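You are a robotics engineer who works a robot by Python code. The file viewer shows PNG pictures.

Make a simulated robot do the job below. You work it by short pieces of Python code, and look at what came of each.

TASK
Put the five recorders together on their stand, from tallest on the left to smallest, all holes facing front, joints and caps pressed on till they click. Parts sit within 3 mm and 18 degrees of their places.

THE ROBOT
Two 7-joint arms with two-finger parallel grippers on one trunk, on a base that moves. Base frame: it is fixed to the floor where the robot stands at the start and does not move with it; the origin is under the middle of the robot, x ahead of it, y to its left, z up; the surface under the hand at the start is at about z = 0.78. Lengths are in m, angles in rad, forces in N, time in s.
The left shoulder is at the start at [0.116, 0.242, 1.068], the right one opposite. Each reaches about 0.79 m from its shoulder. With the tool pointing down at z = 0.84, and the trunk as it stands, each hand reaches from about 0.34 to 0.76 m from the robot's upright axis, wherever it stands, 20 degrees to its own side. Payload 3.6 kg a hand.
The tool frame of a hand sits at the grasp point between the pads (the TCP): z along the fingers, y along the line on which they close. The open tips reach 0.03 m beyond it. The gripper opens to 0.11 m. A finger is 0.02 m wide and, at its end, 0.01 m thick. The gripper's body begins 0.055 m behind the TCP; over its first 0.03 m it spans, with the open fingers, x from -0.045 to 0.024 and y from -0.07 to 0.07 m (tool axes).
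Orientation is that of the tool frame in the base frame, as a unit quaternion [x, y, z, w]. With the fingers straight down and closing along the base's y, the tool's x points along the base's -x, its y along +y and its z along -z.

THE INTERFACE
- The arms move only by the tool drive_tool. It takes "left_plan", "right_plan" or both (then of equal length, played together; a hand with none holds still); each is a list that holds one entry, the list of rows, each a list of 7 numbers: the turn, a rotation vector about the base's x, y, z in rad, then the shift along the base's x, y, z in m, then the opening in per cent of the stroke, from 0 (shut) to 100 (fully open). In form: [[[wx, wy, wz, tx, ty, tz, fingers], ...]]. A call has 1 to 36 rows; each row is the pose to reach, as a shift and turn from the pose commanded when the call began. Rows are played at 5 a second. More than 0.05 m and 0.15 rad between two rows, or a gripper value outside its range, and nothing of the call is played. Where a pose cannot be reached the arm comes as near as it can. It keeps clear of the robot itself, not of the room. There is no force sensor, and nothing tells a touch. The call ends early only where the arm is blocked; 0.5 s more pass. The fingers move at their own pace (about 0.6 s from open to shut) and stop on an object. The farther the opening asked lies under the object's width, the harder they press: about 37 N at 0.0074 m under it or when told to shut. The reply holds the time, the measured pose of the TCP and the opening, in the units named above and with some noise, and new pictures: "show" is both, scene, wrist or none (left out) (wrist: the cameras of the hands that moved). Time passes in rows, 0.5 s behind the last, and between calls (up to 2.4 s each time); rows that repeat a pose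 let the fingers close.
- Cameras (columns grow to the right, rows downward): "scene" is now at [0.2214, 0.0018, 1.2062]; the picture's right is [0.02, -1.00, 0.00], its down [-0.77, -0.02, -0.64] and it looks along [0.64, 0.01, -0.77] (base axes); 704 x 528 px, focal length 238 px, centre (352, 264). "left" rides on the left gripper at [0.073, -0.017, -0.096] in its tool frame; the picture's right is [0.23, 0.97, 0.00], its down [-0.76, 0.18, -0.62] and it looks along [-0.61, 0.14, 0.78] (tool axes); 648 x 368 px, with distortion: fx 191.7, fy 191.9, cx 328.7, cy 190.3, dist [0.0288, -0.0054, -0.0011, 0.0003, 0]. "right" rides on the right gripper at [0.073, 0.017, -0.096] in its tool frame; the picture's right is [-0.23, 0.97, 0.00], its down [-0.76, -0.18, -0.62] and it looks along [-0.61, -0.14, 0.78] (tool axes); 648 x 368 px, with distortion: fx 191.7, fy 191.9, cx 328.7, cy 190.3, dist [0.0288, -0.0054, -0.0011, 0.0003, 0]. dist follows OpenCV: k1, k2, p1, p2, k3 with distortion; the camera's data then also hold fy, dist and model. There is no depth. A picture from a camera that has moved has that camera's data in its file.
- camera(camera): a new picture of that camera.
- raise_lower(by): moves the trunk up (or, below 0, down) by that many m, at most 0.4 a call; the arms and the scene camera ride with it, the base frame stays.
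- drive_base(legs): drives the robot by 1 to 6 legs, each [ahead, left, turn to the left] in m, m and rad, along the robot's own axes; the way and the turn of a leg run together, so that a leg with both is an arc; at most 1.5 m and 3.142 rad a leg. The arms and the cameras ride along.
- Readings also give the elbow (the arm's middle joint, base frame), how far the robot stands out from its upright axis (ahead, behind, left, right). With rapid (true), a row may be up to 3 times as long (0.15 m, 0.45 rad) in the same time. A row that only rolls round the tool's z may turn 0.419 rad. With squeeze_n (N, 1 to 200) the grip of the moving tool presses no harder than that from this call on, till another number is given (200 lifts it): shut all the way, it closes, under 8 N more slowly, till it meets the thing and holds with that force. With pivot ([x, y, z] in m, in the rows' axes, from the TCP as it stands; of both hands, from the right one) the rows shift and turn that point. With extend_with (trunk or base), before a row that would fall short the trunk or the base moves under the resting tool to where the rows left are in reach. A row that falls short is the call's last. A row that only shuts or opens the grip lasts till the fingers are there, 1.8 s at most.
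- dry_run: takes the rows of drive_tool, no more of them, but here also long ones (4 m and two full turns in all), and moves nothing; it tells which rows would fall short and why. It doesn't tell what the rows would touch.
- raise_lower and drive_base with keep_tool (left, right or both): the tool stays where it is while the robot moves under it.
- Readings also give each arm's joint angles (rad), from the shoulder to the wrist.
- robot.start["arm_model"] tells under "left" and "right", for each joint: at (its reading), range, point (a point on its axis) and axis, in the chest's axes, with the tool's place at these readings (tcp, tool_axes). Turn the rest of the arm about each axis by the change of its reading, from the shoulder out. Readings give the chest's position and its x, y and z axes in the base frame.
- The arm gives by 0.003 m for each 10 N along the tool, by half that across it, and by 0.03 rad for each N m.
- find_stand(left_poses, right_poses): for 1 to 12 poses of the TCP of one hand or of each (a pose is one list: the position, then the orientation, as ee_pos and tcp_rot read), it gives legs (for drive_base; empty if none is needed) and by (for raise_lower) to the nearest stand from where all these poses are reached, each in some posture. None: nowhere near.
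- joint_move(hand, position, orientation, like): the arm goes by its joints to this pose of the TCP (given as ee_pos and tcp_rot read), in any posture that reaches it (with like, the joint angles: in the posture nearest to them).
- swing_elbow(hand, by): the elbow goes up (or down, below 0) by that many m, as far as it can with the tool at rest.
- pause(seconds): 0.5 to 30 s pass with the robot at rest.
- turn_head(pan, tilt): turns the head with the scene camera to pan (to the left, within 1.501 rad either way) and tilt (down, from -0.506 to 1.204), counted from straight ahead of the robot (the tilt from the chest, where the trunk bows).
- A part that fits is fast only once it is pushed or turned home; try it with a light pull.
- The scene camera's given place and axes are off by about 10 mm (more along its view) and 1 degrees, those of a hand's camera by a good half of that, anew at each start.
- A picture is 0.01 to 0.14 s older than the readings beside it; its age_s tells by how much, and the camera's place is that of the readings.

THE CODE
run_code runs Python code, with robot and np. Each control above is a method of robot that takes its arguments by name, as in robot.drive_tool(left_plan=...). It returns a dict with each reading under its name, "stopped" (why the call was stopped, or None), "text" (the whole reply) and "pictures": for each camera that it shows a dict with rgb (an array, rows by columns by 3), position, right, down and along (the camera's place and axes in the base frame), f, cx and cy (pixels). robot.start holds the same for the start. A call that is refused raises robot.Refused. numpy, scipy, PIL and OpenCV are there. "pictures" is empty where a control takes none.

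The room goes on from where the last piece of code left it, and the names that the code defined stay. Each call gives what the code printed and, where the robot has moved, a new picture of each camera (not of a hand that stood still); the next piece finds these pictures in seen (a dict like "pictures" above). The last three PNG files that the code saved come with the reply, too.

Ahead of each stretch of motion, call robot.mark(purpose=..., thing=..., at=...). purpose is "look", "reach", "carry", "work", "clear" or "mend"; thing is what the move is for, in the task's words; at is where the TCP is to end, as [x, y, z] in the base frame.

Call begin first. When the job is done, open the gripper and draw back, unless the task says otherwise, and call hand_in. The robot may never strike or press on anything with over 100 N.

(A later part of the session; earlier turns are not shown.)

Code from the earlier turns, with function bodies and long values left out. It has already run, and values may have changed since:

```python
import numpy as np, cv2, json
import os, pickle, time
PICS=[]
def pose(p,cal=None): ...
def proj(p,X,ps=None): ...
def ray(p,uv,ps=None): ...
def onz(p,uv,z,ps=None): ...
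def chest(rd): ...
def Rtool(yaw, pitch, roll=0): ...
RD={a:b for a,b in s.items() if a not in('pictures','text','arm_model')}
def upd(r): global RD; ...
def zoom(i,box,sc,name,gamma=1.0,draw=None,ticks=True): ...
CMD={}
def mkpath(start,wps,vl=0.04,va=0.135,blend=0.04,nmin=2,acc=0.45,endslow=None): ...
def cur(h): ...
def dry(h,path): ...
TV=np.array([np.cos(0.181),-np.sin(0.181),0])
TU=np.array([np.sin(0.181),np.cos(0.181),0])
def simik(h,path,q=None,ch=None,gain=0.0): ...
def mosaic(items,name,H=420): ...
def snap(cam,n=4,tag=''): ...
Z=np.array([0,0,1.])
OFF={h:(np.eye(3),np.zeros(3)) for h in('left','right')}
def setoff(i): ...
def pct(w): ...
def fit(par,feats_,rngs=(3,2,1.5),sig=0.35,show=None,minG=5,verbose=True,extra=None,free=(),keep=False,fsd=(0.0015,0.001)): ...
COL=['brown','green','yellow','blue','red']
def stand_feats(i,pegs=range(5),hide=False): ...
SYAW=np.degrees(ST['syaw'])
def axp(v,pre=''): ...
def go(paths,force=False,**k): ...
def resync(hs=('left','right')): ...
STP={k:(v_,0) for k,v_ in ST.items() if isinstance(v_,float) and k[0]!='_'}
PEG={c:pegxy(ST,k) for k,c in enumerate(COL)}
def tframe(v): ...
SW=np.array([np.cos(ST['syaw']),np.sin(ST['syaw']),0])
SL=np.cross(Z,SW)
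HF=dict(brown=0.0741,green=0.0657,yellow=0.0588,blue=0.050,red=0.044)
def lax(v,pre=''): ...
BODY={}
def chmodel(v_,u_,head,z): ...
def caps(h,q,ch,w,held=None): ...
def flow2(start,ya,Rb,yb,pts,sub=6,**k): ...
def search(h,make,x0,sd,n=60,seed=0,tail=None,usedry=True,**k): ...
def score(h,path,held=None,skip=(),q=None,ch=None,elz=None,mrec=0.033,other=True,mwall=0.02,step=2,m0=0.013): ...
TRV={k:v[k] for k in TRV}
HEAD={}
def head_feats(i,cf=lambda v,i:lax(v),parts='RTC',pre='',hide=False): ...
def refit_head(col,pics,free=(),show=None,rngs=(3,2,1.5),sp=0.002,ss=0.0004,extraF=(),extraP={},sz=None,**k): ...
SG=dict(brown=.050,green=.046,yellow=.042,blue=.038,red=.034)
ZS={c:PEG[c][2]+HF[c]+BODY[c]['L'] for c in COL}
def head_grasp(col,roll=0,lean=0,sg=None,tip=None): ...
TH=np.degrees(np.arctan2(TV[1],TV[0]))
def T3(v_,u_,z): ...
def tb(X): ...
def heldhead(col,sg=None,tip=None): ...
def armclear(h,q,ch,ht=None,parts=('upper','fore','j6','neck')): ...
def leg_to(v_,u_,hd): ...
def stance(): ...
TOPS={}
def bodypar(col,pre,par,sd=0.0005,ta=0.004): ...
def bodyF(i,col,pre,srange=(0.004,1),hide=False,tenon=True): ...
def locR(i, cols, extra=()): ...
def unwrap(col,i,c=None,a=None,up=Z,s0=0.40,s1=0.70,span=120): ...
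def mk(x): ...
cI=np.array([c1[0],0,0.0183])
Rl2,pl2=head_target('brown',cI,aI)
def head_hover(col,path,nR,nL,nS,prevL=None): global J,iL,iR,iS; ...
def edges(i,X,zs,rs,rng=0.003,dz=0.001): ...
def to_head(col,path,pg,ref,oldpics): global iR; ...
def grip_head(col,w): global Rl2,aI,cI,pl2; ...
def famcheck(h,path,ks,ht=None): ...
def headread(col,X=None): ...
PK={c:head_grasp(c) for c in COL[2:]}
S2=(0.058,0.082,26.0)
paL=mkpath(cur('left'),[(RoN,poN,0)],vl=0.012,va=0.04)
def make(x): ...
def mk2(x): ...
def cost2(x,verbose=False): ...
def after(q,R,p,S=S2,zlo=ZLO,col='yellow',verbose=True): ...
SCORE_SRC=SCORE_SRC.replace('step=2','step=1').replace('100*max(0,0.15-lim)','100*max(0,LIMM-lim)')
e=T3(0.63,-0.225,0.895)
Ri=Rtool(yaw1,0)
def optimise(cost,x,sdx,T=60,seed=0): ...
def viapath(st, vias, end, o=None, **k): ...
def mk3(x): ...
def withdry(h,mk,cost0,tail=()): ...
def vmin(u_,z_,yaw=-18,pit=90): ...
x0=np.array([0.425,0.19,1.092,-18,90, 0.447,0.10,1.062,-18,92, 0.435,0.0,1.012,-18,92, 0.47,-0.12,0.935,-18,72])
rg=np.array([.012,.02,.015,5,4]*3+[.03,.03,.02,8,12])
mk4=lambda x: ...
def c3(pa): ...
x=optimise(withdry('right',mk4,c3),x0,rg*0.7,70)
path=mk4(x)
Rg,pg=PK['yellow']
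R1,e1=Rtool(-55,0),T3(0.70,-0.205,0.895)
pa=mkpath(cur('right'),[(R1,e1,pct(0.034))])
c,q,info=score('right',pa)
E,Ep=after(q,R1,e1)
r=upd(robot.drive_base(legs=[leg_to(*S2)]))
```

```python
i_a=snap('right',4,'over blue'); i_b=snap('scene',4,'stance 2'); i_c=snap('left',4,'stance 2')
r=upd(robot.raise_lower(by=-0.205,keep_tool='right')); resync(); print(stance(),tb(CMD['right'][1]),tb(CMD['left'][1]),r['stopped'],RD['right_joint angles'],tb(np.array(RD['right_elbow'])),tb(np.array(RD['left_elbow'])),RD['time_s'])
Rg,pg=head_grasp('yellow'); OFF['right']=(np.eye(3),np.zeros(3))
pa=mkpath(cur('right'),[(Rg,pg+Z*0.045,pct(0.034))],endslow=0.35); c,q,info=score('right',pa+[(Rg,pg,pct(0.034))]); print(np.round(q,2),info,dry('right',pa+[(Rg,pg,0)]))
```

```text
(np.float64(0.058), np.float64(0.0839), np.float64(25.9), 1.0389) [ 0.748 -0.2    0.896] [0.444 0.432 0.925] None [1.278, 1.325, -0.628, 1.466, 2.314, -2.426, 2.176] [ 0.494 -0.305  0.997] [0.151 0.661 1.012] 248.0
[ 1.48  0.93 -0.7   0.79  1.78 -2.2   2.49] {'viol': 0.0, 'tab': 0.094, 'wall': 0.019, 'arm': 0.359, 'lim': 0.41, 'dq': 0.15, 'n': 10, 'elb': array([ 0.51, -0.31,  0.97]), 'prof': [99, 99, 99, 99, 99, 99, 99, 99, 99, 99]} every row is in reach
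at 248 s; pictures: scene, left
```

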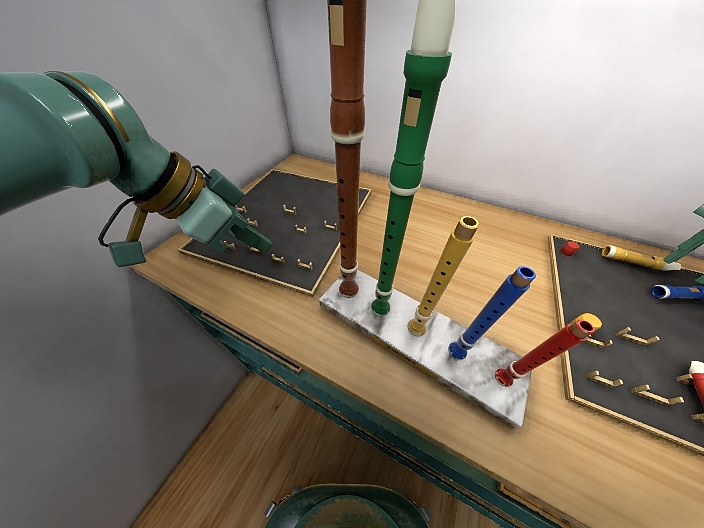

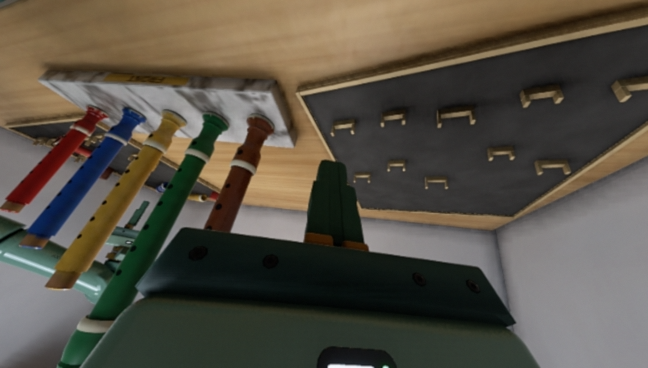

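```python
mosaic([zoom(i_a,(380,0,648,220),3,None,0.6),zoom(i_b,(480,230,704,330),3,None,0.7)],'a.png')
for i,uvs in((i_a,[(640,42),(560,100),(470,164)]),(i_b,[(520,258),(600,280),(640,290)]),(99,[(200,188),(350,191),(420,191)])):
    print(i,[tb(onz(PICS[i],np.array(uv,float),0.779)).tolist() for uv in uvs])
q=simik('right',pa+[(Rg,pg,0)])[-1][0]; print({k:round(max(a@TV,b@TV)+r_,3) for k,(a,b,r_) in caps('right',q,chest(RD),0.034).items()})
```

```text
148 [[0.941, -0.001, 0.779], [0.938, -0.057, 0.779], [0.933, -0.149, 0.779]]
149 [[0.936, -0.129, 0.779], [0.949, -0.358, 0.779], [0.959, -0.462, 0.779]]
99 [[0.951, 0.7, 0.779], [0.945, 0.131, 0.779], [0.951, -0.132, 0.779]]
{'upper': np.float64(0.622), 'fore': np.float64(0.896), 'j6': np.float64(0.896), 'neck': np.float64(0.894), 'body': np.float64(0.926), 'back': np.float64(0.882), 'cam': np.float64(0.877), 'f1': np.float64(0.884), 't1': np.float64(0.877), 'f-1': np.float64(0.832), 't-1': np.float64(0.833)}
at 248 s; pictures: a.png
```

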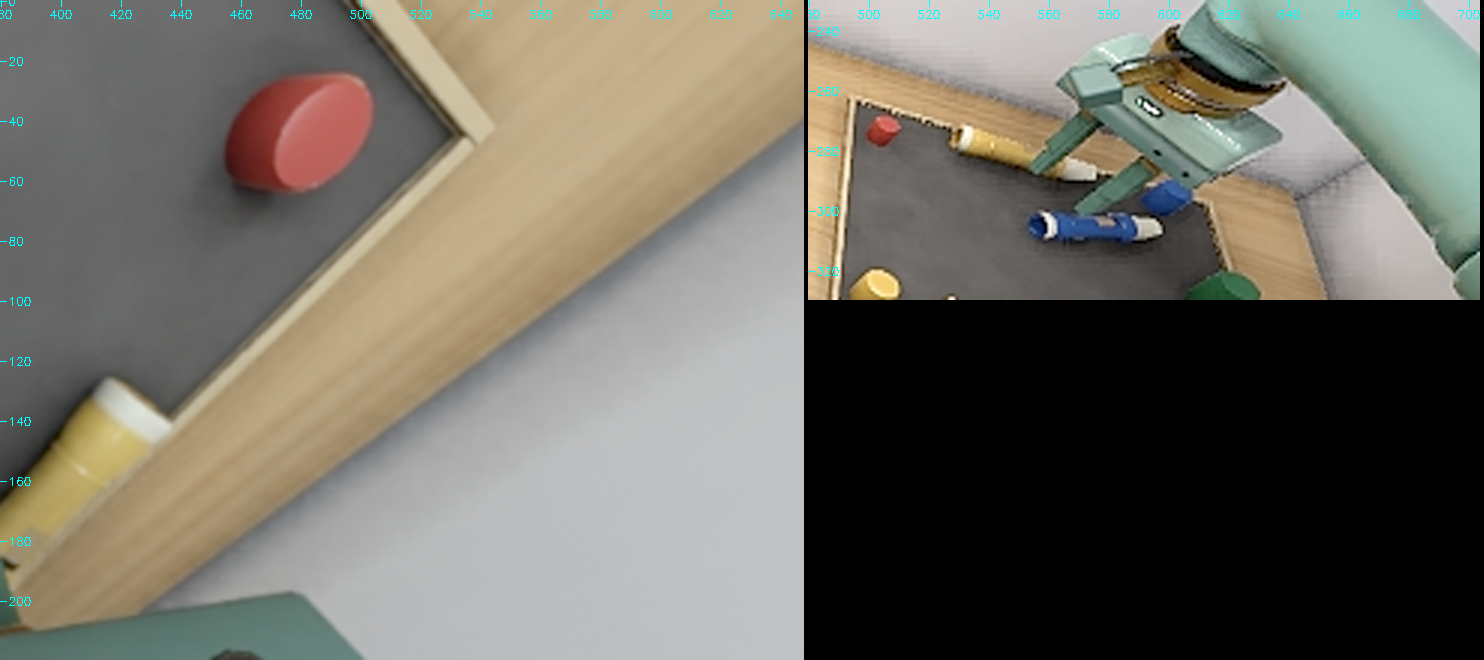

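```python
locR(i_a,['red','blue']); locR(i_b,['red','blue'])
to_head('yellow',pa,pg,['blue'],[i_a,106,36,53])
tc,tw,tl=tframe(TRV); c,a=lax(HEAD['yellow']); g=c+a*SG['yellow']; print('axis to rim outer edge',TRV['tL']/2-(g-tc)@tw,'rim top z',(tc+tw*TRV['tL']/2+tl*((g-tc)@tl))[2])
def onv(i,uv,v_):
    t,d=ray(PICS[i],np.array(uv,float)); return tb(t+d*(v_-t@TV)/(d@TV))
print('shelf',onv(129,(497,118),0.947),onv(129,(400,141),0.947),onv(129,(550,128),0.947),onv(129,(198,170),0.947))
```

```text
loc 148 [2.3, 3.5, -3.3, 3.3, 0.9, -0.7]
loc 149 [0.8, -0.9, -1.6, -0.8, 0.1, 0.1]
right n 9 wall {'elbow': 0.104, 'wrist': 0.218, 'j6': 0.234, 'cam': 0.294} zmin 0.922 ikerr 0.0001 lim 0.41 qend [ 1.59  0.93 -0.72  0.79  1.86 -2.35  2.58] elb [ 0.518 -0.304  0.995]
right at [ 0.7973 -0.3401  0.8702] err mm [-0.6 -0.2  0.6] mrad [ 1.6  6.2 -0.2] w 0.0351 q [1.607, 0.935, -0.754, 0.773, 1.88, -2.344, 2.571] elb [0.5174, -0.3038, 0.9976] t 250.2
loc 151 [3.9, 13.1, 7.8, -0.2, -0.8, -5.6]
x=0.8025(0.2) y=-0.2973(0.1) z=0.8007(0.2) yaw=-1.7069(3.2) pit=0.0045(3.4) rr=0.0135(0.1) rt=0.0115(0.1) rc=0.0134(0.1) rb=0.0110(0.1) Lc=0.0906(0.1) Lr=0.0082(0.1)
 res {151: (56, 0.38), 148: (53, 0.28), 106: (50, 0.26), 36: (49, 0.66), 53: (82, 0.28)}
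 pert {151: [np.float64(-1.0), np.float64(-0.1), np.float64(-2.3), np.float64(-0.3), np.float64(0.4), np.float64(0.1)]}
off right [-2.  -0.5 -4.7] [ 4.5 19.2  5.4]
axis to rim outer edge 0.021225971445493375 rim top z 0.7913081647300806
shelf [0.947 0.644 1.35 ] [0.947 0.41  1.371] [0.947 0.768 1.402] [ 0.947 -0.344  1.364]
at 250 s; pictures: scene, right, a.png, b.png
```

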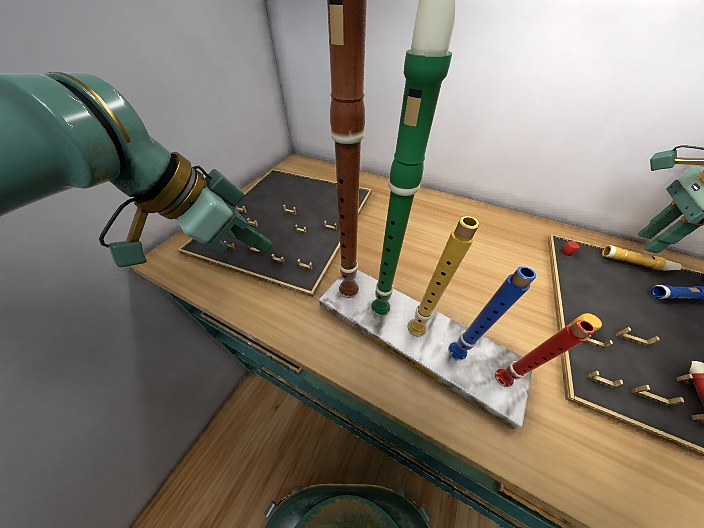

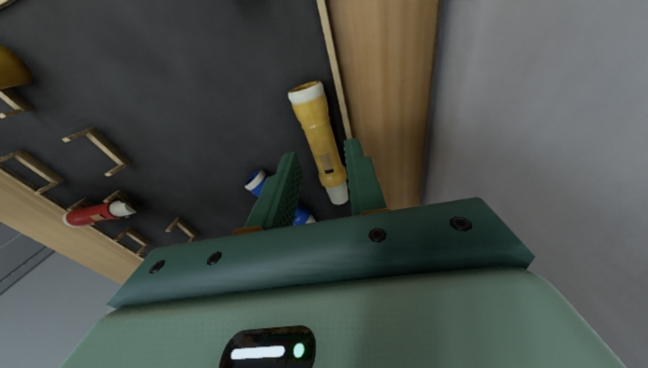

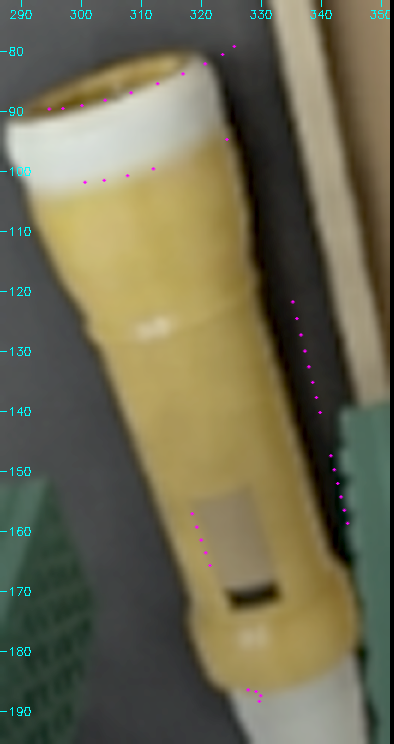

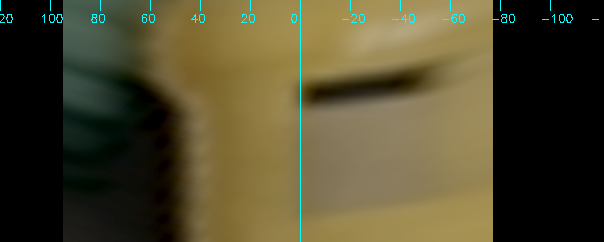

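```python
PICS[151].pop('fix',None); H=HEAD['yellow']
A=onz(PICS[151],np.array([304.,85.]),0.8012); B=onz(PICS[151],np.array([333.,180.]),0.8012); d=B-A; print(A,B)
H.update(x=A[0],y=A[1],z=0.8012,yaw=np.arctan2(d[1],d[0]),pit=0.0,rt=0.0117)
refit_head('yellow',[151],rngs=(4,3,2,1.5),sp=0.002,ss=0.0001,sz=0.0007,show=('a.png',500,[151]))
print(H)
c,a=lax(H); tc,tw,tl=tframe(TRV)
dr=[(proj(PICS[151],np.linspace(tc+tw*(TRV['tL']/2-k)+tl*0.15,tc+tw*(TRV['tL']/2-k)-tl*0.05,60)),(255,0,255)) for k in(0,TRV['tr'])]
dr+=[(proj(PICS[151],np.vstack([fn(dict(HEAD[c_]),pose(PICS[151])[1],151)[0] for _,fn,_ in head_feats(151)])),(0,255,0)) for c_ in('blue','red')]
mosaic([zoom(151,(50,0,400,240),3,None,0.65,dr)],'b.png'); mosaic([unwrap('yellow',151)],'c.png')
```

```text
[ 0.7996 -0.2972  0.8012] [ 0.7857 -0.3889  0.8012]
x=0.7992(0.2) y=-0.2973(0.2) z=0.8020(0.6) yaw=-1.7054(2.4) pit=0.0055(6.8) rr=0.0136(0.1) rt=0.0118(0.1) rc=0.0135(0.1) rb=0.0111(0.1) Lc=0.0905(0.3) Lr=0.0081(0.1)
 res {151: (75, 0.12)}
{'x': np.float64(0.7992280291114802), 'y': np.float64(-0.2972572964802006), 'z': np.float64(0.8020286411410639), 'yaw': np.float64(-1.705449686043347), 'pit': np.float64(0.0055376501596051736), 'L': 0.121, 'rr': np.float64(0.013649376301893053), 'rt': np.float64(0.011818603864677174), 'rc': np.float64(0.013495900607525308), 'rb': np.float64(0.011093232305283966), 'Lc': np.float64(0.09045139313814267), 'Lr': np.float64(0.008110095901745848)}
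at 250 s; pictures: a.png, b.png, c.png
```

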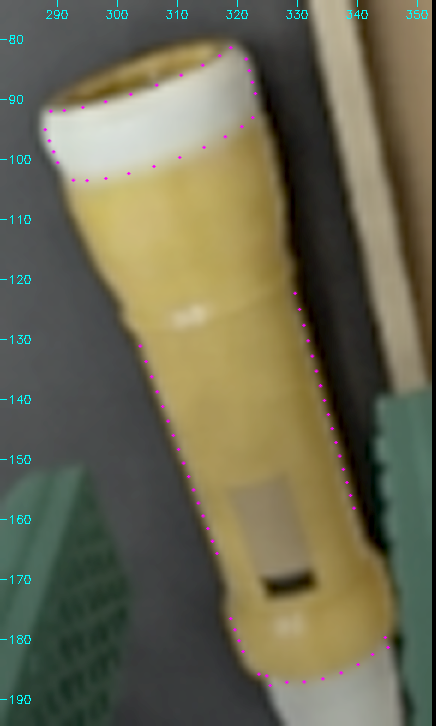

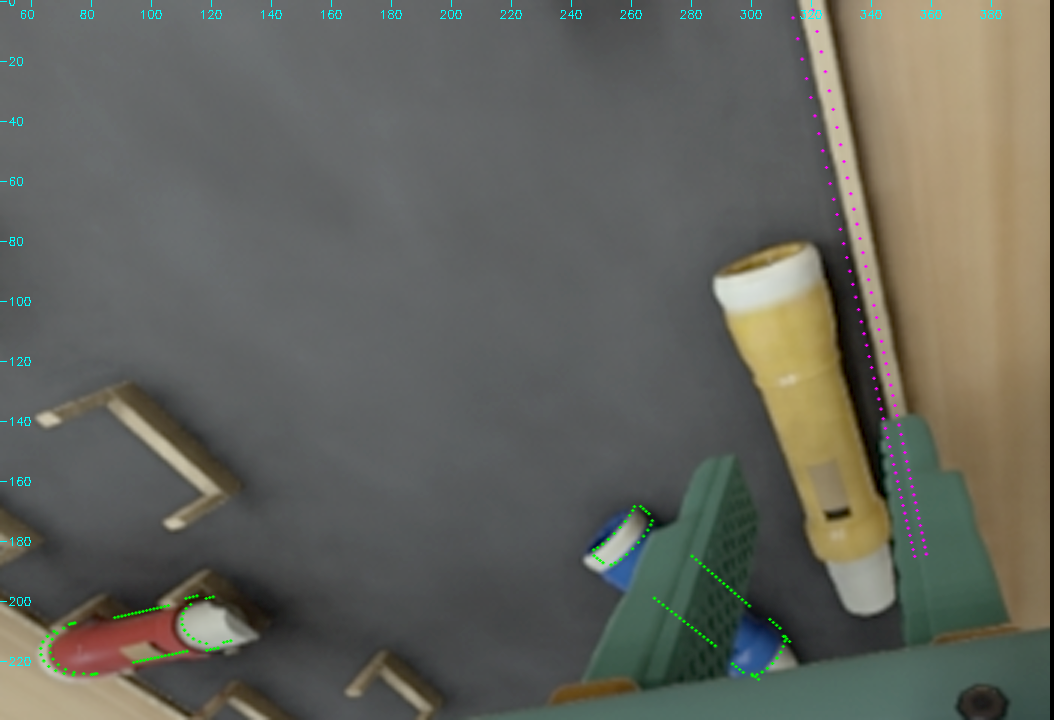

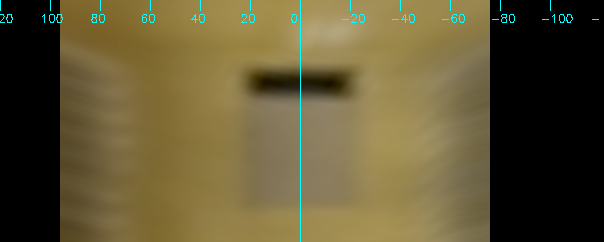

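```python
setoff(151); HEAD['yellow']['z']=0.8018
grip_head('yellow',0.034)
print(cI)
```

```text
off right [-0.6 -0.2  0.6] [ 1.6  6.2 -0.2]
right n 7 wall {'elbow': 0.191, 'wrist': 0.228, 'j6': 0.275, 'cam': 0.328} zmin 0.894 ikerr 0.0001 lim 0.43 qend [ 1.47  0.96 -0.73  0.84  1.83 -2.19  2.47] elb [ 0.507 -0.314  0.974]
right at [ 0.7948 -0.3384  0.8249] err mm [0.5 0.4 0.7] mrad [-3.1  2.  -0.2] w 0.0221 q [1.47, 0.963, -0.731, 0.841, 1.827, -2.189, 2.477] elb [0.5091, -0.3138, 0.9735] t 252.1
rr=0.0137(0.1) rt=0.0117(0.1) x=0.0420(0.3) y=0.0001(0.2) z=0.0217(0.8) ay=-0.0012(3.7) az=0.0003(11.8)
 res {152: (35, 0.17)}
[0.042  0.     0.0229]
at 252 s; pictures: scene, right, b.png
```

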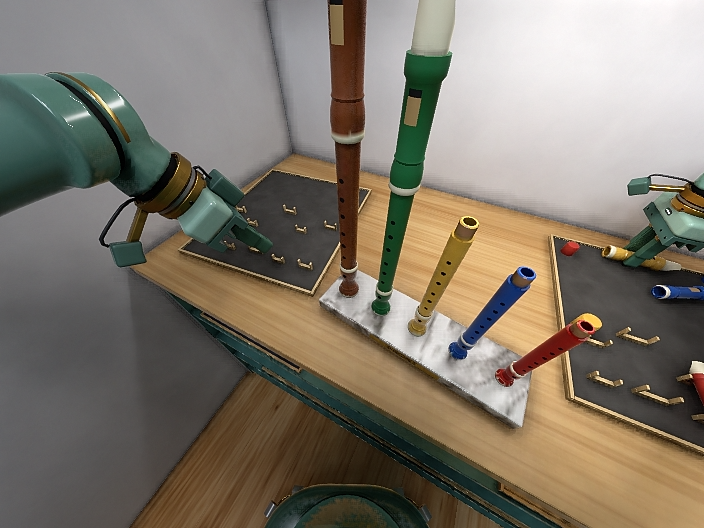

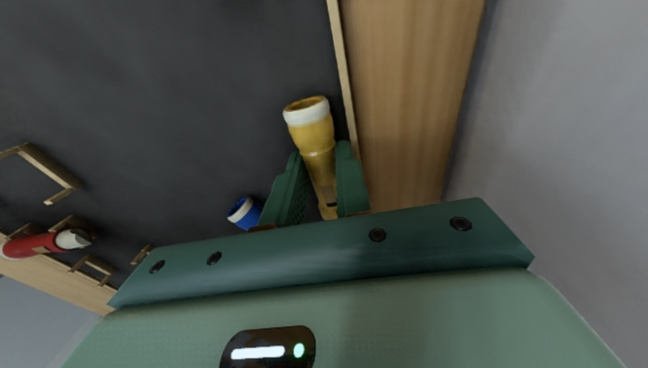

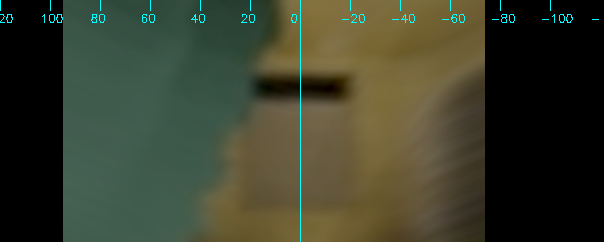

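```python
mosaic([zoom(129,(120,95,648,240),2,None,0.6)],'a.png'); mosaic([zoom(101,(0,160,360,330),3,None,0.6)],'b.png')
for uv in[(550,128),(400,148),(180,180)]: print('back edge',uv,onv(129,uv,0.947))
for z in(1.39,1.41):
    print(z,[tb(onz(PICS[129],np.array(uv,float),z)).tolist() for uv in[(631,184),(520,193),(136,221),(486,183),(186,210)]])
```

```text
back edge (550, 128) [0.947 0.768 1.402]
back edge (400, 148) [0.947 0.41  1.395]
back edge (180, 180) [ 0.947 -0.464  1.397]
1.39 [[0.707, 0.73, 1.39], [0.706, 0.584, 1.39], [0.713, -0.418, 1.39], [0.742, 0.547, 1.39], [0.744, -0.247, 1.39]]
1.41 [[0.728, 0.756, 1.41], [0.726, 0.6, 1.41], [0.734, -0.467, 1.41], [0.766, 0.56, 1.41], [0.767, -0.285, 1.41]]
at 252 s; pictures: a.png, b.png
```

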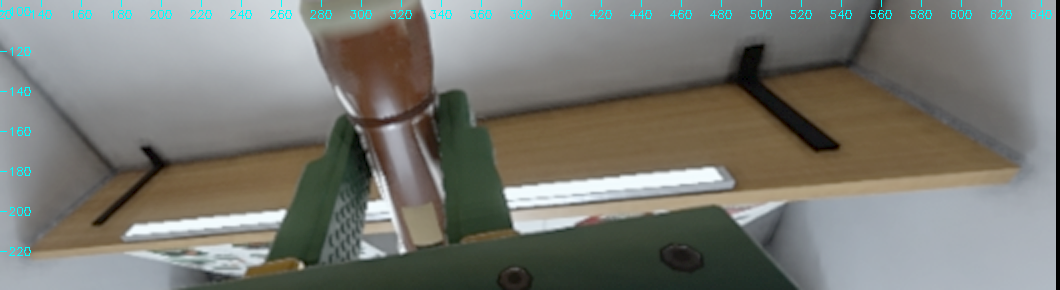

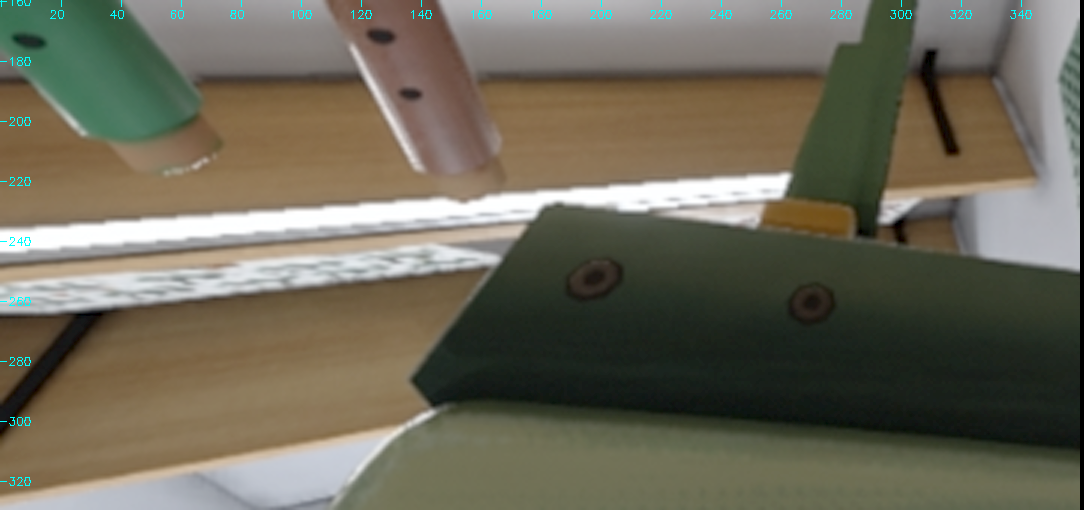

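```python
def shelfclear(h,q,ch):
    d=9
    for a,b,r_ in caps(h,q,ch,0.03).values():
        P=np.linspace(a,b,6); d=min(d,(np.hypot(np.maximum(0,0.712-P@TV),np.maximum(0,1.385-P[:,2]))-r_).min())
    return d
SCORE_SRC=SCORE_SRC.replace("(0.945-P@TV-r).min())","(0.945-P@TV-r).min(),(np.hypot(np.maximum(0,0.712-P@TV),np.maximum(0,1.385-P[:,2]))-r).min()-0.02)"); exec(SCORE_SRC)
def ride(h,q,R,p,z1,verbose=True):
    S=stance(); out=[]
    for t in np.linspace(0,1,6)[1:]:
        ch=chmodel(S[0],S[1],TH+S[2],S[3]+(z1-S[3])*t); q,el,e_=simik(h,[(R,p+Z*(z1-S[3])*t,0)]*2,q,ch)[-1]; out.append((tb(el).tolist(),round(e_,4)))
    if verbose: print('ride',np.round(q,2),out[-1],'shelf %.3f'%shelfclear(h,q,ch))
    return q,ch
st=cur('right'); ZHI=1.305; hb=heldhead('yellow')
for e1,yaw,pit in[(T3(0.665,-0.125,0.872),-55,8),(T3(0.65,-0.16,0.872),-40,5)]:
    R1=Rtool(yaw,pit); pa=mkpath(st,[(st[0],st[1]+Z*0.045,0),(R1,e1,0)],blend=0.025); c,q,info=score('right',pa,held=hb); print(np.round(q,2),info)
    q2,chH=ride('right',q,R1,e1,ZHI); s2=(R1,e1+Z*(ZHI-stance()[3]),0); ph=pl2+Z*(BODY['yellow']['t1']+0.007)
    def make(x): return flow2(s2,(yaw,pit,0),Rl2,(SYAW,90,0),[((s2[1]+ph)/2+SW*x[0]+SL*x[1]+Z*x[2],np.clip(x[3:6],0,1.05)),(ph+SW*x[6]+SL*x[7]+Z*x[8],np.clip(x[9:12],0,1.0)),(ph+Z*0.015,1),(ph,1)],blend=0.03,endslow=0.3,sub=3)
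    path,q3=search('right',make,[0,-0.03,0.0,0.5,0.55,0.5,0.0,-0.04,0.03,0.9,0.97,1],[.03,.03,.03,.15,.15,.1,.015,.02,.02,.08,.08,.08],n=90,tail=[(Rl2,pl2-Z*0.006,0)],held=hb,skip=('yellow',),m0=0.02,mrec=0.04,q=q2,ch=chH,other=False,usedry=False)
```

```text
[ 1.15  1.44 -0.68  2.03  2.21 -2.21  2.53] {'viol': 0.0, 'tab': 0.127, 'wall': 0.026, 'arm': 0.359, 'lim': 0.34, 'dq': 0.26, 'n': 9, 'elb': array([ 0.4 , -0.41,  1.01]), 'prof': [99, 99, 99, 99, 99, 99, 99, 99, 99]}
ride [ 1.1   1.07 -0.84  1.57  2.1  -2.4   2.48] ([0.439, -0.293, 1.246], np.float64(0.0)) shelf 0.038
cost 39.8 {'viol': 0.0, 'tab': 0.151, 'wall': 0.041, 'arm': 9.0, 'lim': 0.06, 'dq': 0.39, 'n': 18, 'elb': array([ 0.32, -0.15,  1.04]), 'prof': [99, 99, 99, 99, 99, 99, 76, 53, 41, 46, 52, 40, 30, 39, 24, 25, 24, 24]} [ 0.52  0.21 -1.36  1.8   0.02 -2.63  2.53] x [0.08, -0.04, -0.02, 0.69, 0.52, 0.48, -0.01, -0.06, 0.02, 0.8, 0.94, 0.99] 14s
[ 1.01  1.66 -0.65  2.04  2.18 -1.91  2.  ] {'viol': 0.0, 'tab': 0.127, 'wall': 0.025, 'arm': 0.359, 'lim': 0.41, 'dq': 0.21, 'n': 11, 'elb': array([ 0.36, -0.42,  1.06]), 'prof': [99, 99, 99, 99, 99, 99, 99, 99, 99, 99, 99]}
ride [ 0.99  1.19 -0.74  1.62  2.14 -2.33  2.12] ([0.416, -0.324, 1.25], np.float64(0.0)) shelf 0.046
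cost 32.2 {'viol': 0.001, 'tab': 0.151, 'wall': 0.055, 'arm': 9.0, 'lim': 0.04, 'dq': 0.23, 'n': 16, 'elb': array([ 0.33, -0.15,  1.04]), 'prof': [99, 99, 99, 99, 96, 70, 55, 45, 45, 40, 42, 38, 24, 25, 24, 24]} [ 0.56  0.22 -1.41  1.8   0.16 -2.75  2.65] x [0.1, -0.08, -0.06, 0.76, 0.31, 0.58, -0.0, -0.02, 0.01, 1.03, 1.0, 0.9] 12s
at 252 s; pictures: none, as the robot has not moved
```

```python
e1,yaw,pit=T3(0.645,-0.14,0.872),-48,8; R1=Rtool(yaw,pit)
pa=mkpath(st,[(st[0],st[1]+Z*0.045,0),(R1,e1,0)],blend=0.025); c,q,info=score('right',pa,held=hb); print(np.round(q,2),info); ride('right',q,R1,e1,ZHI)
robot.mark(purpose='carry',thing='yellow head joint',at=[float(a) for a in pl2])
go({'right':pa}); assert RD['right_width']>0.015
q2,chH=ride('right',np.array(RD['right_joint angles']),R1,e1,ZHI); assert shelfclear('right',q2,chH)>0.035
r=upd(robot.raise_lower(by=ZHI-stance()[3])); resync(); print(stance(),tb(CMD['left'][1]),tb(CMD['right'][1]),RD['right_width'],RD['right_joint angles'],RD['left_joint angles'],tb(np.array(RD['left_elbow'])),r['stopped'])
```

```text
[ 1.06  1.58 -0.65  2.11  2.16 -2.02  2.31] {'viol': 0.0, 'tab': 0.127, 'wall': 0.025, 'arm': 0.359, 'lim': 0.37, 'dq': 0.25, 'n': 10, 'elb': array([ 0.37, -0.42,  1.04]), 'prof': [99, 99, 99, 99, 99, 99, 99, 99, 99, 99]}
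ride [ 1.03  1.16 -0.79  1.68  2.12 -2.35  2.36] ([0.422, -0.317, 1.249], np.float64(0.0)) shelf 0.056
right n 10 wall {'elbow': 0.061, 'wrist': 0.228, 'j6': 0.27, 'cam': 0.328} zmin 0.903 ikerr 0.0001 lim 0.37 qend [ 1.06  1.58 -0.65  2.11  2.16 -2.02  2.31] elb [ 0.371 -0.421  1.039]
right at [ 0.6099 -0.2556  0.873 ] err mm [ 0.7 -1.7  1. ] mrad [-0.2  7.3 -2.5] w 0.0221 q [1.126, 1.581, -0.719, 2.103, 2.169, -2.039, 2.311] elb [0.3737, -0.4183, 1.0376] t 254.5
ride [ 1.07  1.18 -0.86  1.68  2.11 -2.31  2.34] ([0.422, -0.319, 1.255], np.float64(0.0)) shelf 0.056
(np.float64(0.0581), np.float64(0.0839), np.float64(25.9), 1.3005) [0.444 0.432 1.19 ] [ 0.646 -0.139  1.138] 0.0221 [1.204, 1.276, -0.965, 1.784, 2.143, -2.231, 2.339] [1.545, 0.803, -1.271, 1.833, 2.026, -1.553, 0.616] [0.113 0.604 1.287] None
at 258 s; pictures: scene, right, left
```

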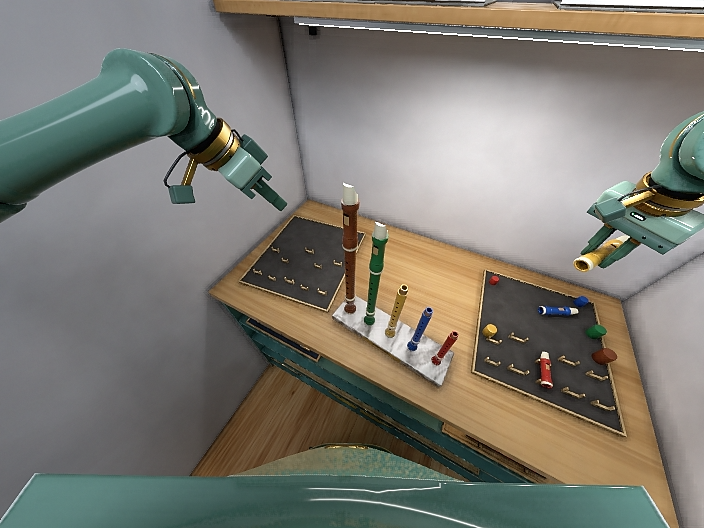

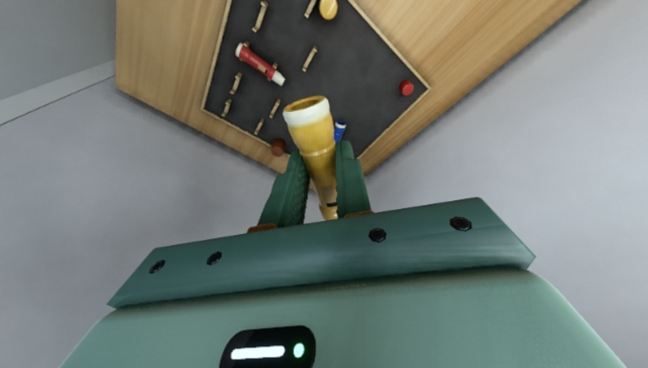

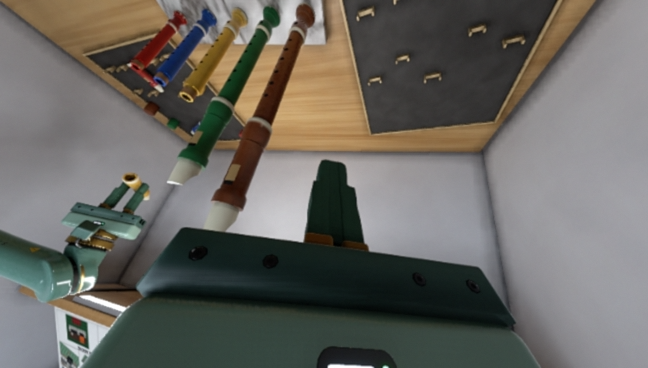

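```python
def obsfit(tag):
    iL0=snap('left',4,tag); iS0=snap('scene',4,tag); par={k:(STP[k][0],0) for k in STP}; F=stand_feats(iL0,[],True)+stand_feats(iS0,[],True)
    for col in COL: bodypar(col,col[:2],par,0.0004,0.006); F+=[f for i in(iL0,iS0) for f in bodyF(i,col,col[:2],tenon=col not in ONHEAD)]
    v=fit(par,F,free=(iL0,iS0),keep=True,fsd=(0.004,0.002),verbose=False,rngs=(4,3,2,1.5),show=('a.png',500))
    for col in COL:
        c,a=axp(v,col[:2]); TOPS[col]=c+a*BODY[col]['L']; d=TOPS[col]-PEG[col]; print(col,'top-peg w,l %.1f %.1f'%(d@SW*1000,d@SL*1000),'dz %.1f'%((TOPS[col][2]-ZS[col])*1000),'tilt',np.round([a@SW*1000,a@SL*1000],1))
    return iL0
ONHEAD={'brown','green'}
iL0=obsfit('obs yellow')
def plan_carry(col,vias,rg,T=60,gap=0.007,mrec=0.035):
    global ph,hb
    OFF['right']=(np.eye(3),np.array([0,0,-0.001])); ph=pl2+Z*(BODY[col]['t1']+gap)-OFF['right'][1]; hb=heldhead(col); st=cur('right'); x0=np.array(vias,float).ravel(); rg=np.array(rg,float).ravel()
    mk=lambda x: viapath(st,np.clip(x,x0-rg,x0+rg).reshape(-1,5),[(Rl2,ph+Z*0.014,0),(Rl2,ph,0)],blend=0.03,endslow=0.3); tail=[(Rl2,pl2-Z*0.006,0)]
    cost=lambda pa: score('right',pa+tail,held=hb,skip=(col,),m0=0.02,mrec=mrec,mwall=0.03)[0]
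    x=optimise(withdry('right',mk,cost,tail+[(Rl2,pl2-SW*0.032,0)]),x0,rg*0.5,T); path=mk(x)
    print(score('right',path+tail,held=hb,skip=(col,),m0=0.02,mrec=mrec),dry('right',path+tail+[(Rl2,pl2-SW*0.032,0)])); print('arm',[int(1000*armclear('right',a[0],chest(RD))) for a in simik('right',path)]); return path
print(tb(pl2))
path=plan_carry('yellow',[[0.57,-0.08,1.06,-30,50],[0.49,0.08,1.10,-20,86]],[[.06,.07,.06,20,25],[.03,.05,.03,10,10]])
```

```text
brown top-peg w,l 2.4 1.4 dz 0.2 tilt [8.3 2.6]
green top-peg w,l 1.0 -0.2 dz 0.2 tilt [ 4.5 -2. ]
yellow top-peg w,l 0.7 -2.8 dz 0.6 tilt [  3.3 -14. ]
blue top-peg w,l -1.3 0.0 dz 0.0 tilt [-9.1  2.8]
red top-peg w,l -0.1 0.7 dz 0.4 tilt [0.  6.4]
[0.46  0.167 1.054]
opt 387 34.9 [0.565, -0.079, 1.07, -25.854, 60.689, 0.499, 0.155, 1.106, -14.505, 83.138]
(np.float64(34.94319925640203), array([ 0.5508,  0.2137, -1.3894,  1.8704,  0.0802, -2.7668,  2.6   ]), {'viol': 0.001, 'tab': 0.151, 'wall': 0.068, 'arm': 0.182, 'lim': 0.04, 'dq': 0.25, 'n': 18, 'elb': array([ 0.33, -0.15,  1.03]), 'prof': [99, 99, 99, 99, 99, 99, 79, 59, 50, 53, 46, 47, 33, 29, 24, 25, 24, 24]}) every row is in reach
arm [315, 296, 269, 242, 215, 189, 163, 139, 119, 111, 101, 98, 91, 91, 94, 92, 93]
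at 258 s; pictures: scene, a.png
```

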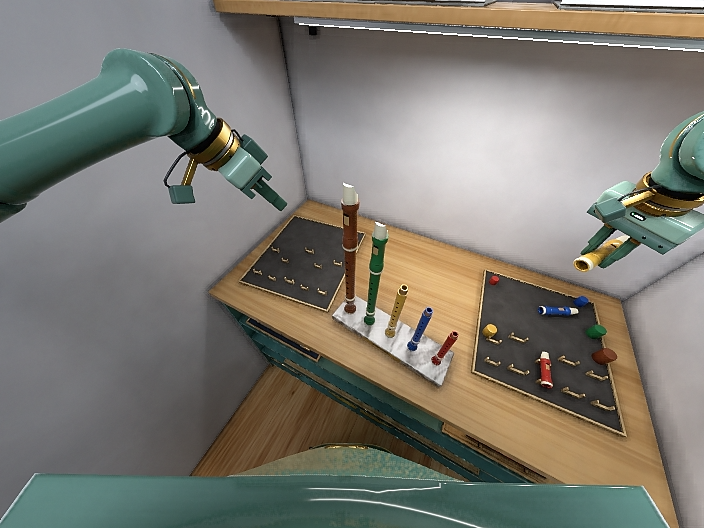

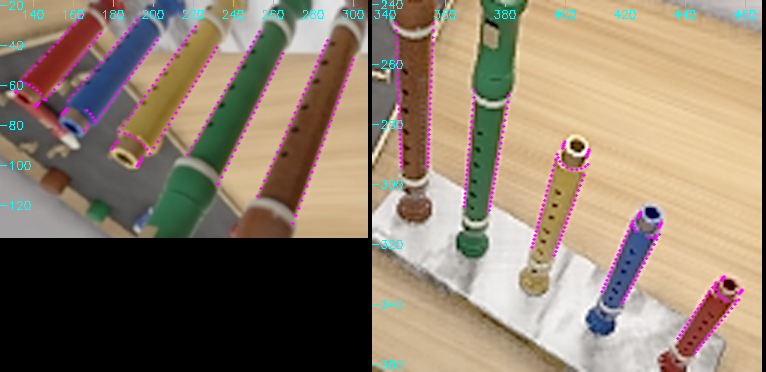

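```python
def axisread(i,col,X=None,zmax=None):
    B=BODY[col]; hf=HF[col]; k=hf/0.0741; X=PEG[col] if X is None else X
    zf=[hf*f for f in(0.36,0.44,0.52,0.72,0.78,0.84)]; rf=[0.0108*B['r0']/0.0123]*3+[0.0143*B['r0']/0.0123]*3
    zb=[hf+B['L']*f for f in np.linspace(0.06,0.95,8)]; rb=[B['r0']+(B['r1']-B['r0'])*f for f in np.linspace(0.06,0.95,8)]
    o,rt,D=edges(i,X,zf+zb,rf+rb,rng=0.004)
    print(col,i,'rt %.2f %.2f D %.2f'%(rt@SW,rt@SL,D),'foot',np.round(o[:6,1]*1000,1),'body',np.round(o[6:,1]*1000,1))
for i in(84,88,92,96,98,64,99,102,105):
    for col in(['yellow','green','blue'] if i<99 else COL):
        if i==64 and col!='blue': continue
        if i in(84,88) and col=='green': continue
        axisread(i,col)
```

```text
yellow 84 rt -0.38 -0.93 D 0.13 foot [nan nan nan nan nan nan] body [ nan  0.   0.4  0.5 -1.2  1.2  2.3  2.1]
blue 84 rt -0.70 -0.71 D 0.17 foot [nan nan nan nan nan nan] body [ nan  nan -0.2  0.  -0.1 -1.   0.2 -0.3]
yellow 88 rt -0.41 -0.91 D 0.12 foot [nan nan nan nan nan nan] body [-1.8 -1.3 -1.1 -0.8 -0.4  0.6  1.6 -1.8]
blue 88 rt -0.72 -0.69 D 0.16 foot [nan nan nan nan nan nan] body [ nan -1.2 -1.5 -2.  -1.9 -1.3 -1.3 -1.2]
yellow 92 rt -0.70 -0.71 D 0.17 foot [nan nan nan nan nan nan] body [ nan  nan -0.2  0.1  0.  -0.2  0.   1. ]
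green 92 rt -0.38 -0.93 D 0.13 foot [nan nan nan nan nan nan] body [ nan -0.7 -0.7 -0.7 -0.6 -0.7  1.  -0.4]
blue 92 rt -0.84 -0.54 D 0.22 foot [nan nan nan nan nan nan] body [nan nan nan nan nan nan nan nan]
yellow 96 rt -0.71 -0.70 D 0.16 foot [nan nan nan nan nan nan] body [ nan -0.7 -0.3  0.2 -0.6 -0.3 -0.2  0.8]
green 96 rt -0.39 -0.92 D 0.12 foot [nan nan nan nan nan nan] body [-1.  -0.8 -0.9 -0.7 -0.7  0.7 -0.5 -0.9]
blue 96 rt -0.85 -0.53 D 0.22 foot [nan nan nan nan nan nan] body [nan nan nan nan nan nan nan nan]
yellow 98 rt -0.62 -0.79 D 0.19 foot [nan nan nan nan nan nan] body [ nan -0.5 -1.5  1.1 -0.4  0.   0.8  1.1]
green 98 rt -0.31 -0.95 D 0.16 foot [nan nan nan nan nan nan] body [-0.9 -0.7 -0.7 -0.6 -0.7  0.1  1.8  1.9]
blue 98 rt -0.78 -0.63 D 0.24 foot [nan nan nan nan nan nan] body [ nan  nan  nan  nan  nan -1.3 -0.6 -0.3]
blue 64 rt -0.21 -0.98 D 0.16 foot [ 0.6 -1.9 -2.   0.5  0.5 -0.7] body [ 0.2 -0.1 -0.3 -0.5 -1.  -1.  -1.2 -1.4]
brown 99 rt 0.58 -0.81 D 0.39 foot [-0.6  1.1 -0.2  1.2  1.8 -3.6] body [ 1.7 -0.6 -0.6 -0.4  1.8 -1.4 -1.  -1. ]
green 99 rt 0.45 -0.89 D 0.36 foot [-0.9 -1.1 -0.9 -0.9 -1.1  0.5] body [-0.7 -1.1 -0.9 -1.  -0.6 -0.8 -0.7 -0.6]
yellow 99 rt 0.28 -0.96 D 0.33 foot [-0.4 -0.3  1.2 -0.6 -0.6 -1.1] body [-0.8  0.3  0.3  0.   0.3  0.5  0.7  1.1]
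blue 99 rt 0.08 -1.00 D 0.32 foot [ 0.2  0.2 -0.1 -2.3 -1.5 -0. ] body [-0.6 -0.8 -1.  -1.5 -1.6 -1.8 -2.3 -2.2]
red 99 rt -0.14 -0.99 D 0.32 foot [-0.4 -0.4  0.1  1.2  0.4 -0.4] body [-0.4 -0.8 -1.3 -1.6 -2.3 -2.7 -2.8 -3.1]
brown 102 rt 0.51 -0.86 D 0.34 foot [ 0.5 -0.5  1.1  0.7 -1.7  1. ] body [ 0.3  0.4 -2.   1.   0.7  0.2  1.   0.3]
green 102 rt 0.34 -0.94 D 0.31 foot [-0.4 -0.1 -0.4 -0.1  0.2 -1.8] body [0.2 0.1 0.3 0.4 0.2 0.  0.1 0.4]
yellow 102 rt 0.12 -0.99 D 0.29 foot [-0.5 -0.4 -0.1 -0.   2.2 -1.5] body [-0.2  0.7  1.1  0.9  1.3  1.2  1.8  2. ]
blue 102 rt -0.11 -0.99 D 0.29 foot [-0.5 -0.   0.2  0.2 -1.8  0.4] body [-0.6 -0.3 -0.6 -0.8 -1.  -1.2 -1.4 -1.6]
red 102 rt -0.32 -0.95 D 0.31 foot [ 0.5  0.2 -0.1 -0.5  0.   0.2] body [-0.3 -0.4 -1.  -1.3 -1.7 -2.1 -2.2 -2.9]
brown 105 rt 0.51 -0.86 D 0.34 foot [ 0.7 -0.4  1.7  0.6 -1.5  1.2] body [ 0.5  0.6 -1.9  1.   1.2  0.9  1.3  0.9]
green 105 rt 0.34 -0.94 D 0.31 foot [ 0.3  0.1  0.6  0.2 -0.3 -1.2] body [0.2 0.3 0.3 0.4 0.7 0.8 0.7 1. ]
yellow 105 rt 0.13 -0.99 D 0.30 foot [ 0.2  0.5  0.6  0.3 -2.2  1.3] body [0.6 0.9 1.4 1.6 1.7 2.1 2.3 2.7]
blue 105 rt -0.10 -0.99 D 0.30 foot [ 0.8  0.6  0.9 -0.7 -1.6  0.4] body [ 0.5  0.6  0.3  0.   0.  -0.2 -0.5 -0.7]
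red 105 rt -0.32 -0.95 D 0.31 foot [ 1.8  1.2  0.9 -0.5  0.5  0.8] body [ 0.7  0.5 -0.1 -0.2 -0.6 -1.  -1.3 -1.8]
at 258 s; pictures: none, as the robot has not moved
```

```python
print([(i,PICS[i]['cam'],PICS[i]['tag']) for i in range(133,len(PICS))])
def survey(pics,cols,free,heads=(),caps_=(),show=None,ta=0.03,stand=True,rngs=(3,2,1.5),sz=450,fsd=(0.002,0.0015)):
    par={k:(STP[k][0],0) for k in STP}; F=[f for i in free if stand and PICS[i]['cam']=='scene' for f in stand_feats(i,[],True)]
    for col in cols:
        p=col[:2]; bodypar(col,p,par,0.0007,ta); F+=[f for i in pics[col] for f in bodyF(i,col,p,tenon=col not in heads)]
        if col in heads:
            H=HEAD[col]; q='h'+p; par.update({q+k:(H[k],0) for k in('rr','rt','rc','rb','Lc','Lr')}); par.update({q+'ax':(0,ta),q+'ay':(0,ta),q+'dx':(0,0.0004),q+'dy':(0,0.0004),q+'dz':(0,0.0007)})
            def cf(v,i,p=p,q=q,col=col):
                c,a=axp(v,p); b=np.array([v[q+'ax'],v[q+'ay'],1.]); return c+a*BODY[col]['L']+np.array([v[q+'dx'],v[q+'dy'],v[q+'dz']]),b/np.linalg.norm(b)
            F+=[f for i in pics.get('h'+col,pics[col]) for f in head_feats(i,cf,'RTC',q)]
    v=fit(par,F,free=free,keep=False,fsd=fsd,verbose=False,rngs=rngs,show=show); f=lambda X:np.round([X@SW*1000,X@SL*1000],1)
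    for col in cols:
        p=col[:2]; c,a=axp(v,p); T=c+a*BODY[col]['L']; s='%-6s body bottom %s top %s tilt %s sd %.0f,%.0f dz %.1f'%(col,f(c-PEG[col]),f(T-PEG[col]),f(a),v['sd'][p+'ax']*1000,v['sd'][p+'ay']*1000,(T[2]-ZS[col])*1000)
        if col in heads:
            q='h'+p; b=np.array([v[q+'ax'],v[q+'ay'],1.]); c2=T+np.array([v[q+'dx'],v[q+'dy'],v[q+'dz']]); s+=' | head tilt %s collar %s gap %.1f'%(f(b),f(c2+b*HEAD[col]['Lc']-PEG[col]),v[q+'dz']*1000)
        print(s)
    return v
t0=time.time()
v=survey({c:[149,150,153,154] for c in('brown','green')},['brown','green'],(149,150,153,154),heads=('brown','green'),show=('a.png',330)); print(time.time()-t0)
v=survey({c:[105,149,104,153,154,120] for c in COL[2:]},COL[2:],(105,149,104,153,154,120)); print(time.time()-t0)
```

```text
[(133, 'right', 'pull'), (134, 'right', 'brown head on'), (135, 'left', 'brown head on'), (136, 'right', 'pre green head'), (137, 'right', 'grip green head'), (138, 'left', 'hover green head'), (139, 'scene', 'hover green head'), (140, 'right', 'hover green head'), (141, 'left', 'press green head joint'), (142, 'right', 'press green head joint'), (143, 'left', 'pull'), (144, 'right', 'pull'), (145, 'left', 'green head on'), (146, 'scene', 'green head on'), (147, 'right', 'green head on'), (148, 'right', 'over blue'), (149, 'scene', 'stance 2'), (150, 'left', 'stance 2'), (151, 'right', 'pre yellow head'), (152, 'right', 'grip yellow head'), (153, 'left', 'obs yellow'), (154, 'scene', 'obs yellow')]
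brown  body bottom [1.4 1.2] top [2.7 1.3] tilt [6.4 0.3] sd 2,2 dz -0.5 | head tilt [10.9  0.5] collar [3.3 1.8] gap -1.0
green  body bottom [0.7 0.3] top [1.  0.2] tilt [ 2.1 -0.7] sd 2,2 dz -0.5 | head tilt [-2.9 -7.2] collar [ 0.4 -0.2] gap -1.0
33.97276711463928
yellow body bottom [ 0.8 -0.3] top [ 1.1 -2.4] tilt [  1.8 -14.2] sd 1,2 dz 1.1
blue   body bottom [ 1.4 -0.5] top [-0.8  1. ] tilt [-17.1  11.8] sd 2,2 dz 0.2
red    body bottom [ 0.9 -0.8] top [0.2 2.2] tilt [-6.1 26.2] sd 2,3 dz 0.3
62.577370405197144
at 258 s; pictures: a.png
```

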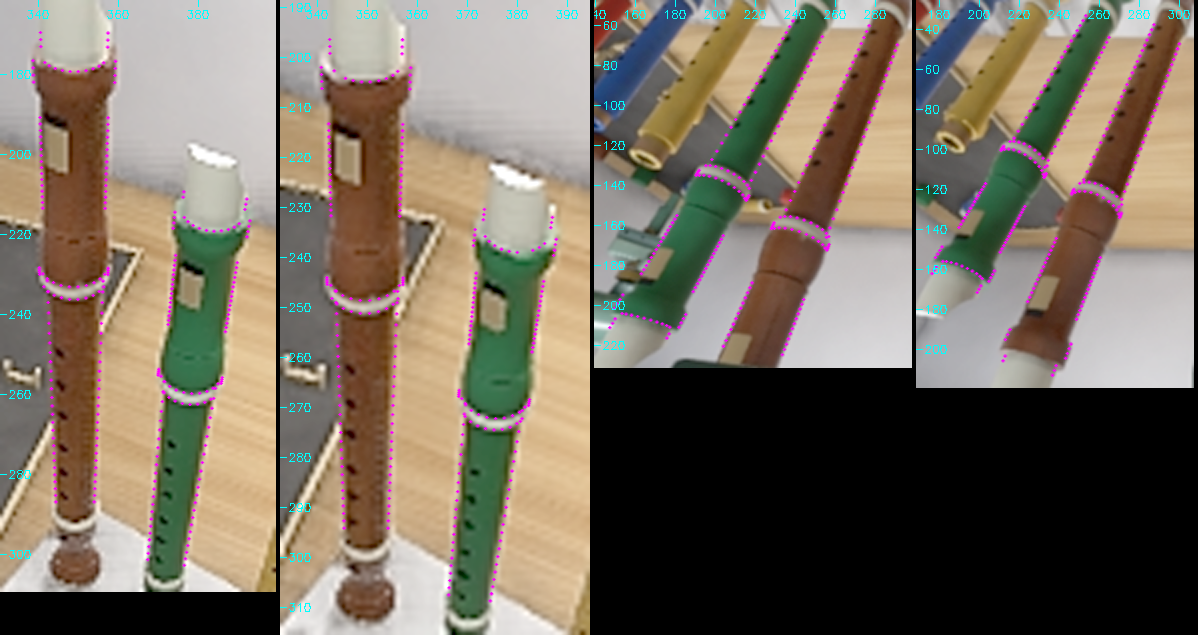

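```python
TOFF=dict(yellow=(0.0003,-0.0024),blue=(-0.0016,0.001),red=(-0.0006,0.0022))
pl2=pl2+TOFF['yellow'][0]*SW+TOFF['yellow'][1]*SL
path=plan_carry('yellow',[[0.565,-0.079,1.07,-26,60],[0.495,0.14,1.104,-15,85]],[[.03,.04,.03,10,12],[.015,.03,.015,6,6]],T=25)
worst=famcheck('right',path,[8,10,12,14,len(path)-1]); assert worst>0.04
head_hover('yellow',path,['green','blue'],['green','blue'],[],iL0); headread('yellow')
```

```text
opt 151 31.9 [0.565, -0.079, 1.074, -26.376, 61.455, 0.498, 0.13, 1.105, -13.042, 86.592]
(np.float64(31.919402249725643), array([ 0.543 ,  0.2198, -1.3842,  1.8787,  0.0609, -2.7526,  2.5839]), {'viol': 0.0, 'tab': 0.151, 'wall': 0.068, 'arm': 0.184, 'lim': 0.05, 'dq': 0.25, 'n': 18, 'elb': array([ 0.33, -0.15,  1.03]), 'prof': [99, 99, 99, 99, 99, 99, 81, 60, 49, 50, 43, 46, 36, 31, 27, 27, 27, 27]}) every row is in reach
arm [315, 296, 270, 243, 217, 191, 165, 141, 121, 112, 100, 95, 90, 89, 95, 94, 95]
8 sim elb z 1.18 1.19:121 1.18:121 1.16:121 1.15:121 1.14:121 1.12:121 1.11:121 1.10:121
10 sim elb z 1.09 1.09:100 1.08:100 1.07:100 1.06:100 1.05:100 1.04:100 1.04:100
12 sim elb z 1.06 1.06:90 1.06:90 1.05:90 1.04:90 1.04:90 1.03:90 1.02:90
14 sim elb z 1.04 1.04:95 1.03:98 1.03:98 1.02:98 1.01:98 1.01:98 1.00:98
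16 sim elb z 1.03 1.03:95 1.02:99 1.02:101 1.01:101 1.01:101 1.00:101 1.00:101
right n 17 wall {'elbow': 0.066, 'wrist': 0.299, 'j6': 0.298, 'cam': 0.358} zmin 0.964 ikerr 0.0002 lim 0.05 qend [ 0.56  0.21 -1.35  1.96  0.08 -2.8   2.52] elb [ 0.337 -0.146  1.029]
right at [0.4808 0.0783 1.079 ] err mm [-1.6 -1.1  0.4] mrad [-5.2  1.4  2.2] w 0.0221 q [0.464, 0.19, -1.265, 1.957, -0.222, -2.536, 2.253] elb [0.3115, -0.1466, 1.0221] t 262.0
[155, 156, 157]
socket-tenon w,l,z mm [-1.64 -0.52  7.55] tilt up mrad [12.2  2. ] tilt lo [ 7.5 -8.8] sd [0.5 0.6 0.6 4.2 5.4]
 top-peg [  1.59  -2.43 226.23] inhand [ 0.0422 -0.0002  0.0237] [-0.9999 -0.0089  0.0077] tool-cmd [-0.9  0.3 -0.7]
 pert {157: [-3.8, 6.2, 0.4, 0.3, 1.1, -0.7], 155: [0.5, -0.7, -0.1, -0.4, 0.6, 0.5]}
157 rt.SW -0.174 rt.SL -0.985 D 0.124
   z  -26.8  centre  -0.18  half  11.10   g  88  84
   z  -12.6  centre  -0.05  half   8.84   g 128 110
   z   -9.2  centre  -0.08  half   8.87   g 128 118
   z   -5.9  centre  -0.05  half   8.84   g 118 112
   z   11.4  centre   0.80  half  13.90   g  66  48
   z   16.1  centre   0.82  half  13.72   g  70  39
   z   19.2  centre   0.82  half  13.77   g  78  47
   z   22.3  centre   0.77  half  13.97   g  86  51
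155 rt.SW -0.826 rt.SL -0.564 D 0.351
   z -116.8  centre   0.12  half  10.18   g  46  33
   z  -96.8  centre   0.35  half  10.32   g  48  84
   z  -76.8  centre   0.55  half  10.39   g  42  92
   z  -56.8  centre   1.07  half  10.14   g  29  52
   z  -41.8  centre   0.17  half  11.92   g  32  21
   z  -26.8  centre   0.15  half  13.57   g  50  34
   z  -12.6  centre   1.67  half   8.12   g  17   7
   z   -9.2  centre   1.42  half   8.17   g  13  10
   z   -5.9  centre  -1.25  half   7.54   g  24  13
   z   11.4  centre   0.82  half  14.72   g  63  56
   z   16.1  centre   0.62  half  14.57   g  43  31
   z   19.2  centre  -1.50  half  12.60   g  51   7
   z   22.3  centre  -1.43  half  12.52   g  57   1
   z   63.5  centre   1.52  half  10.94   g  32  26
   z   71.3  centre   1.10  half  11.27   g  33  56
   z   91.5  centre   0.60  half  13.60   g  39  53
   z   95.4  centre   0.47  half  13.77   g  29  46
at 262 s; pictures: scene, right, a.png, b.png
```

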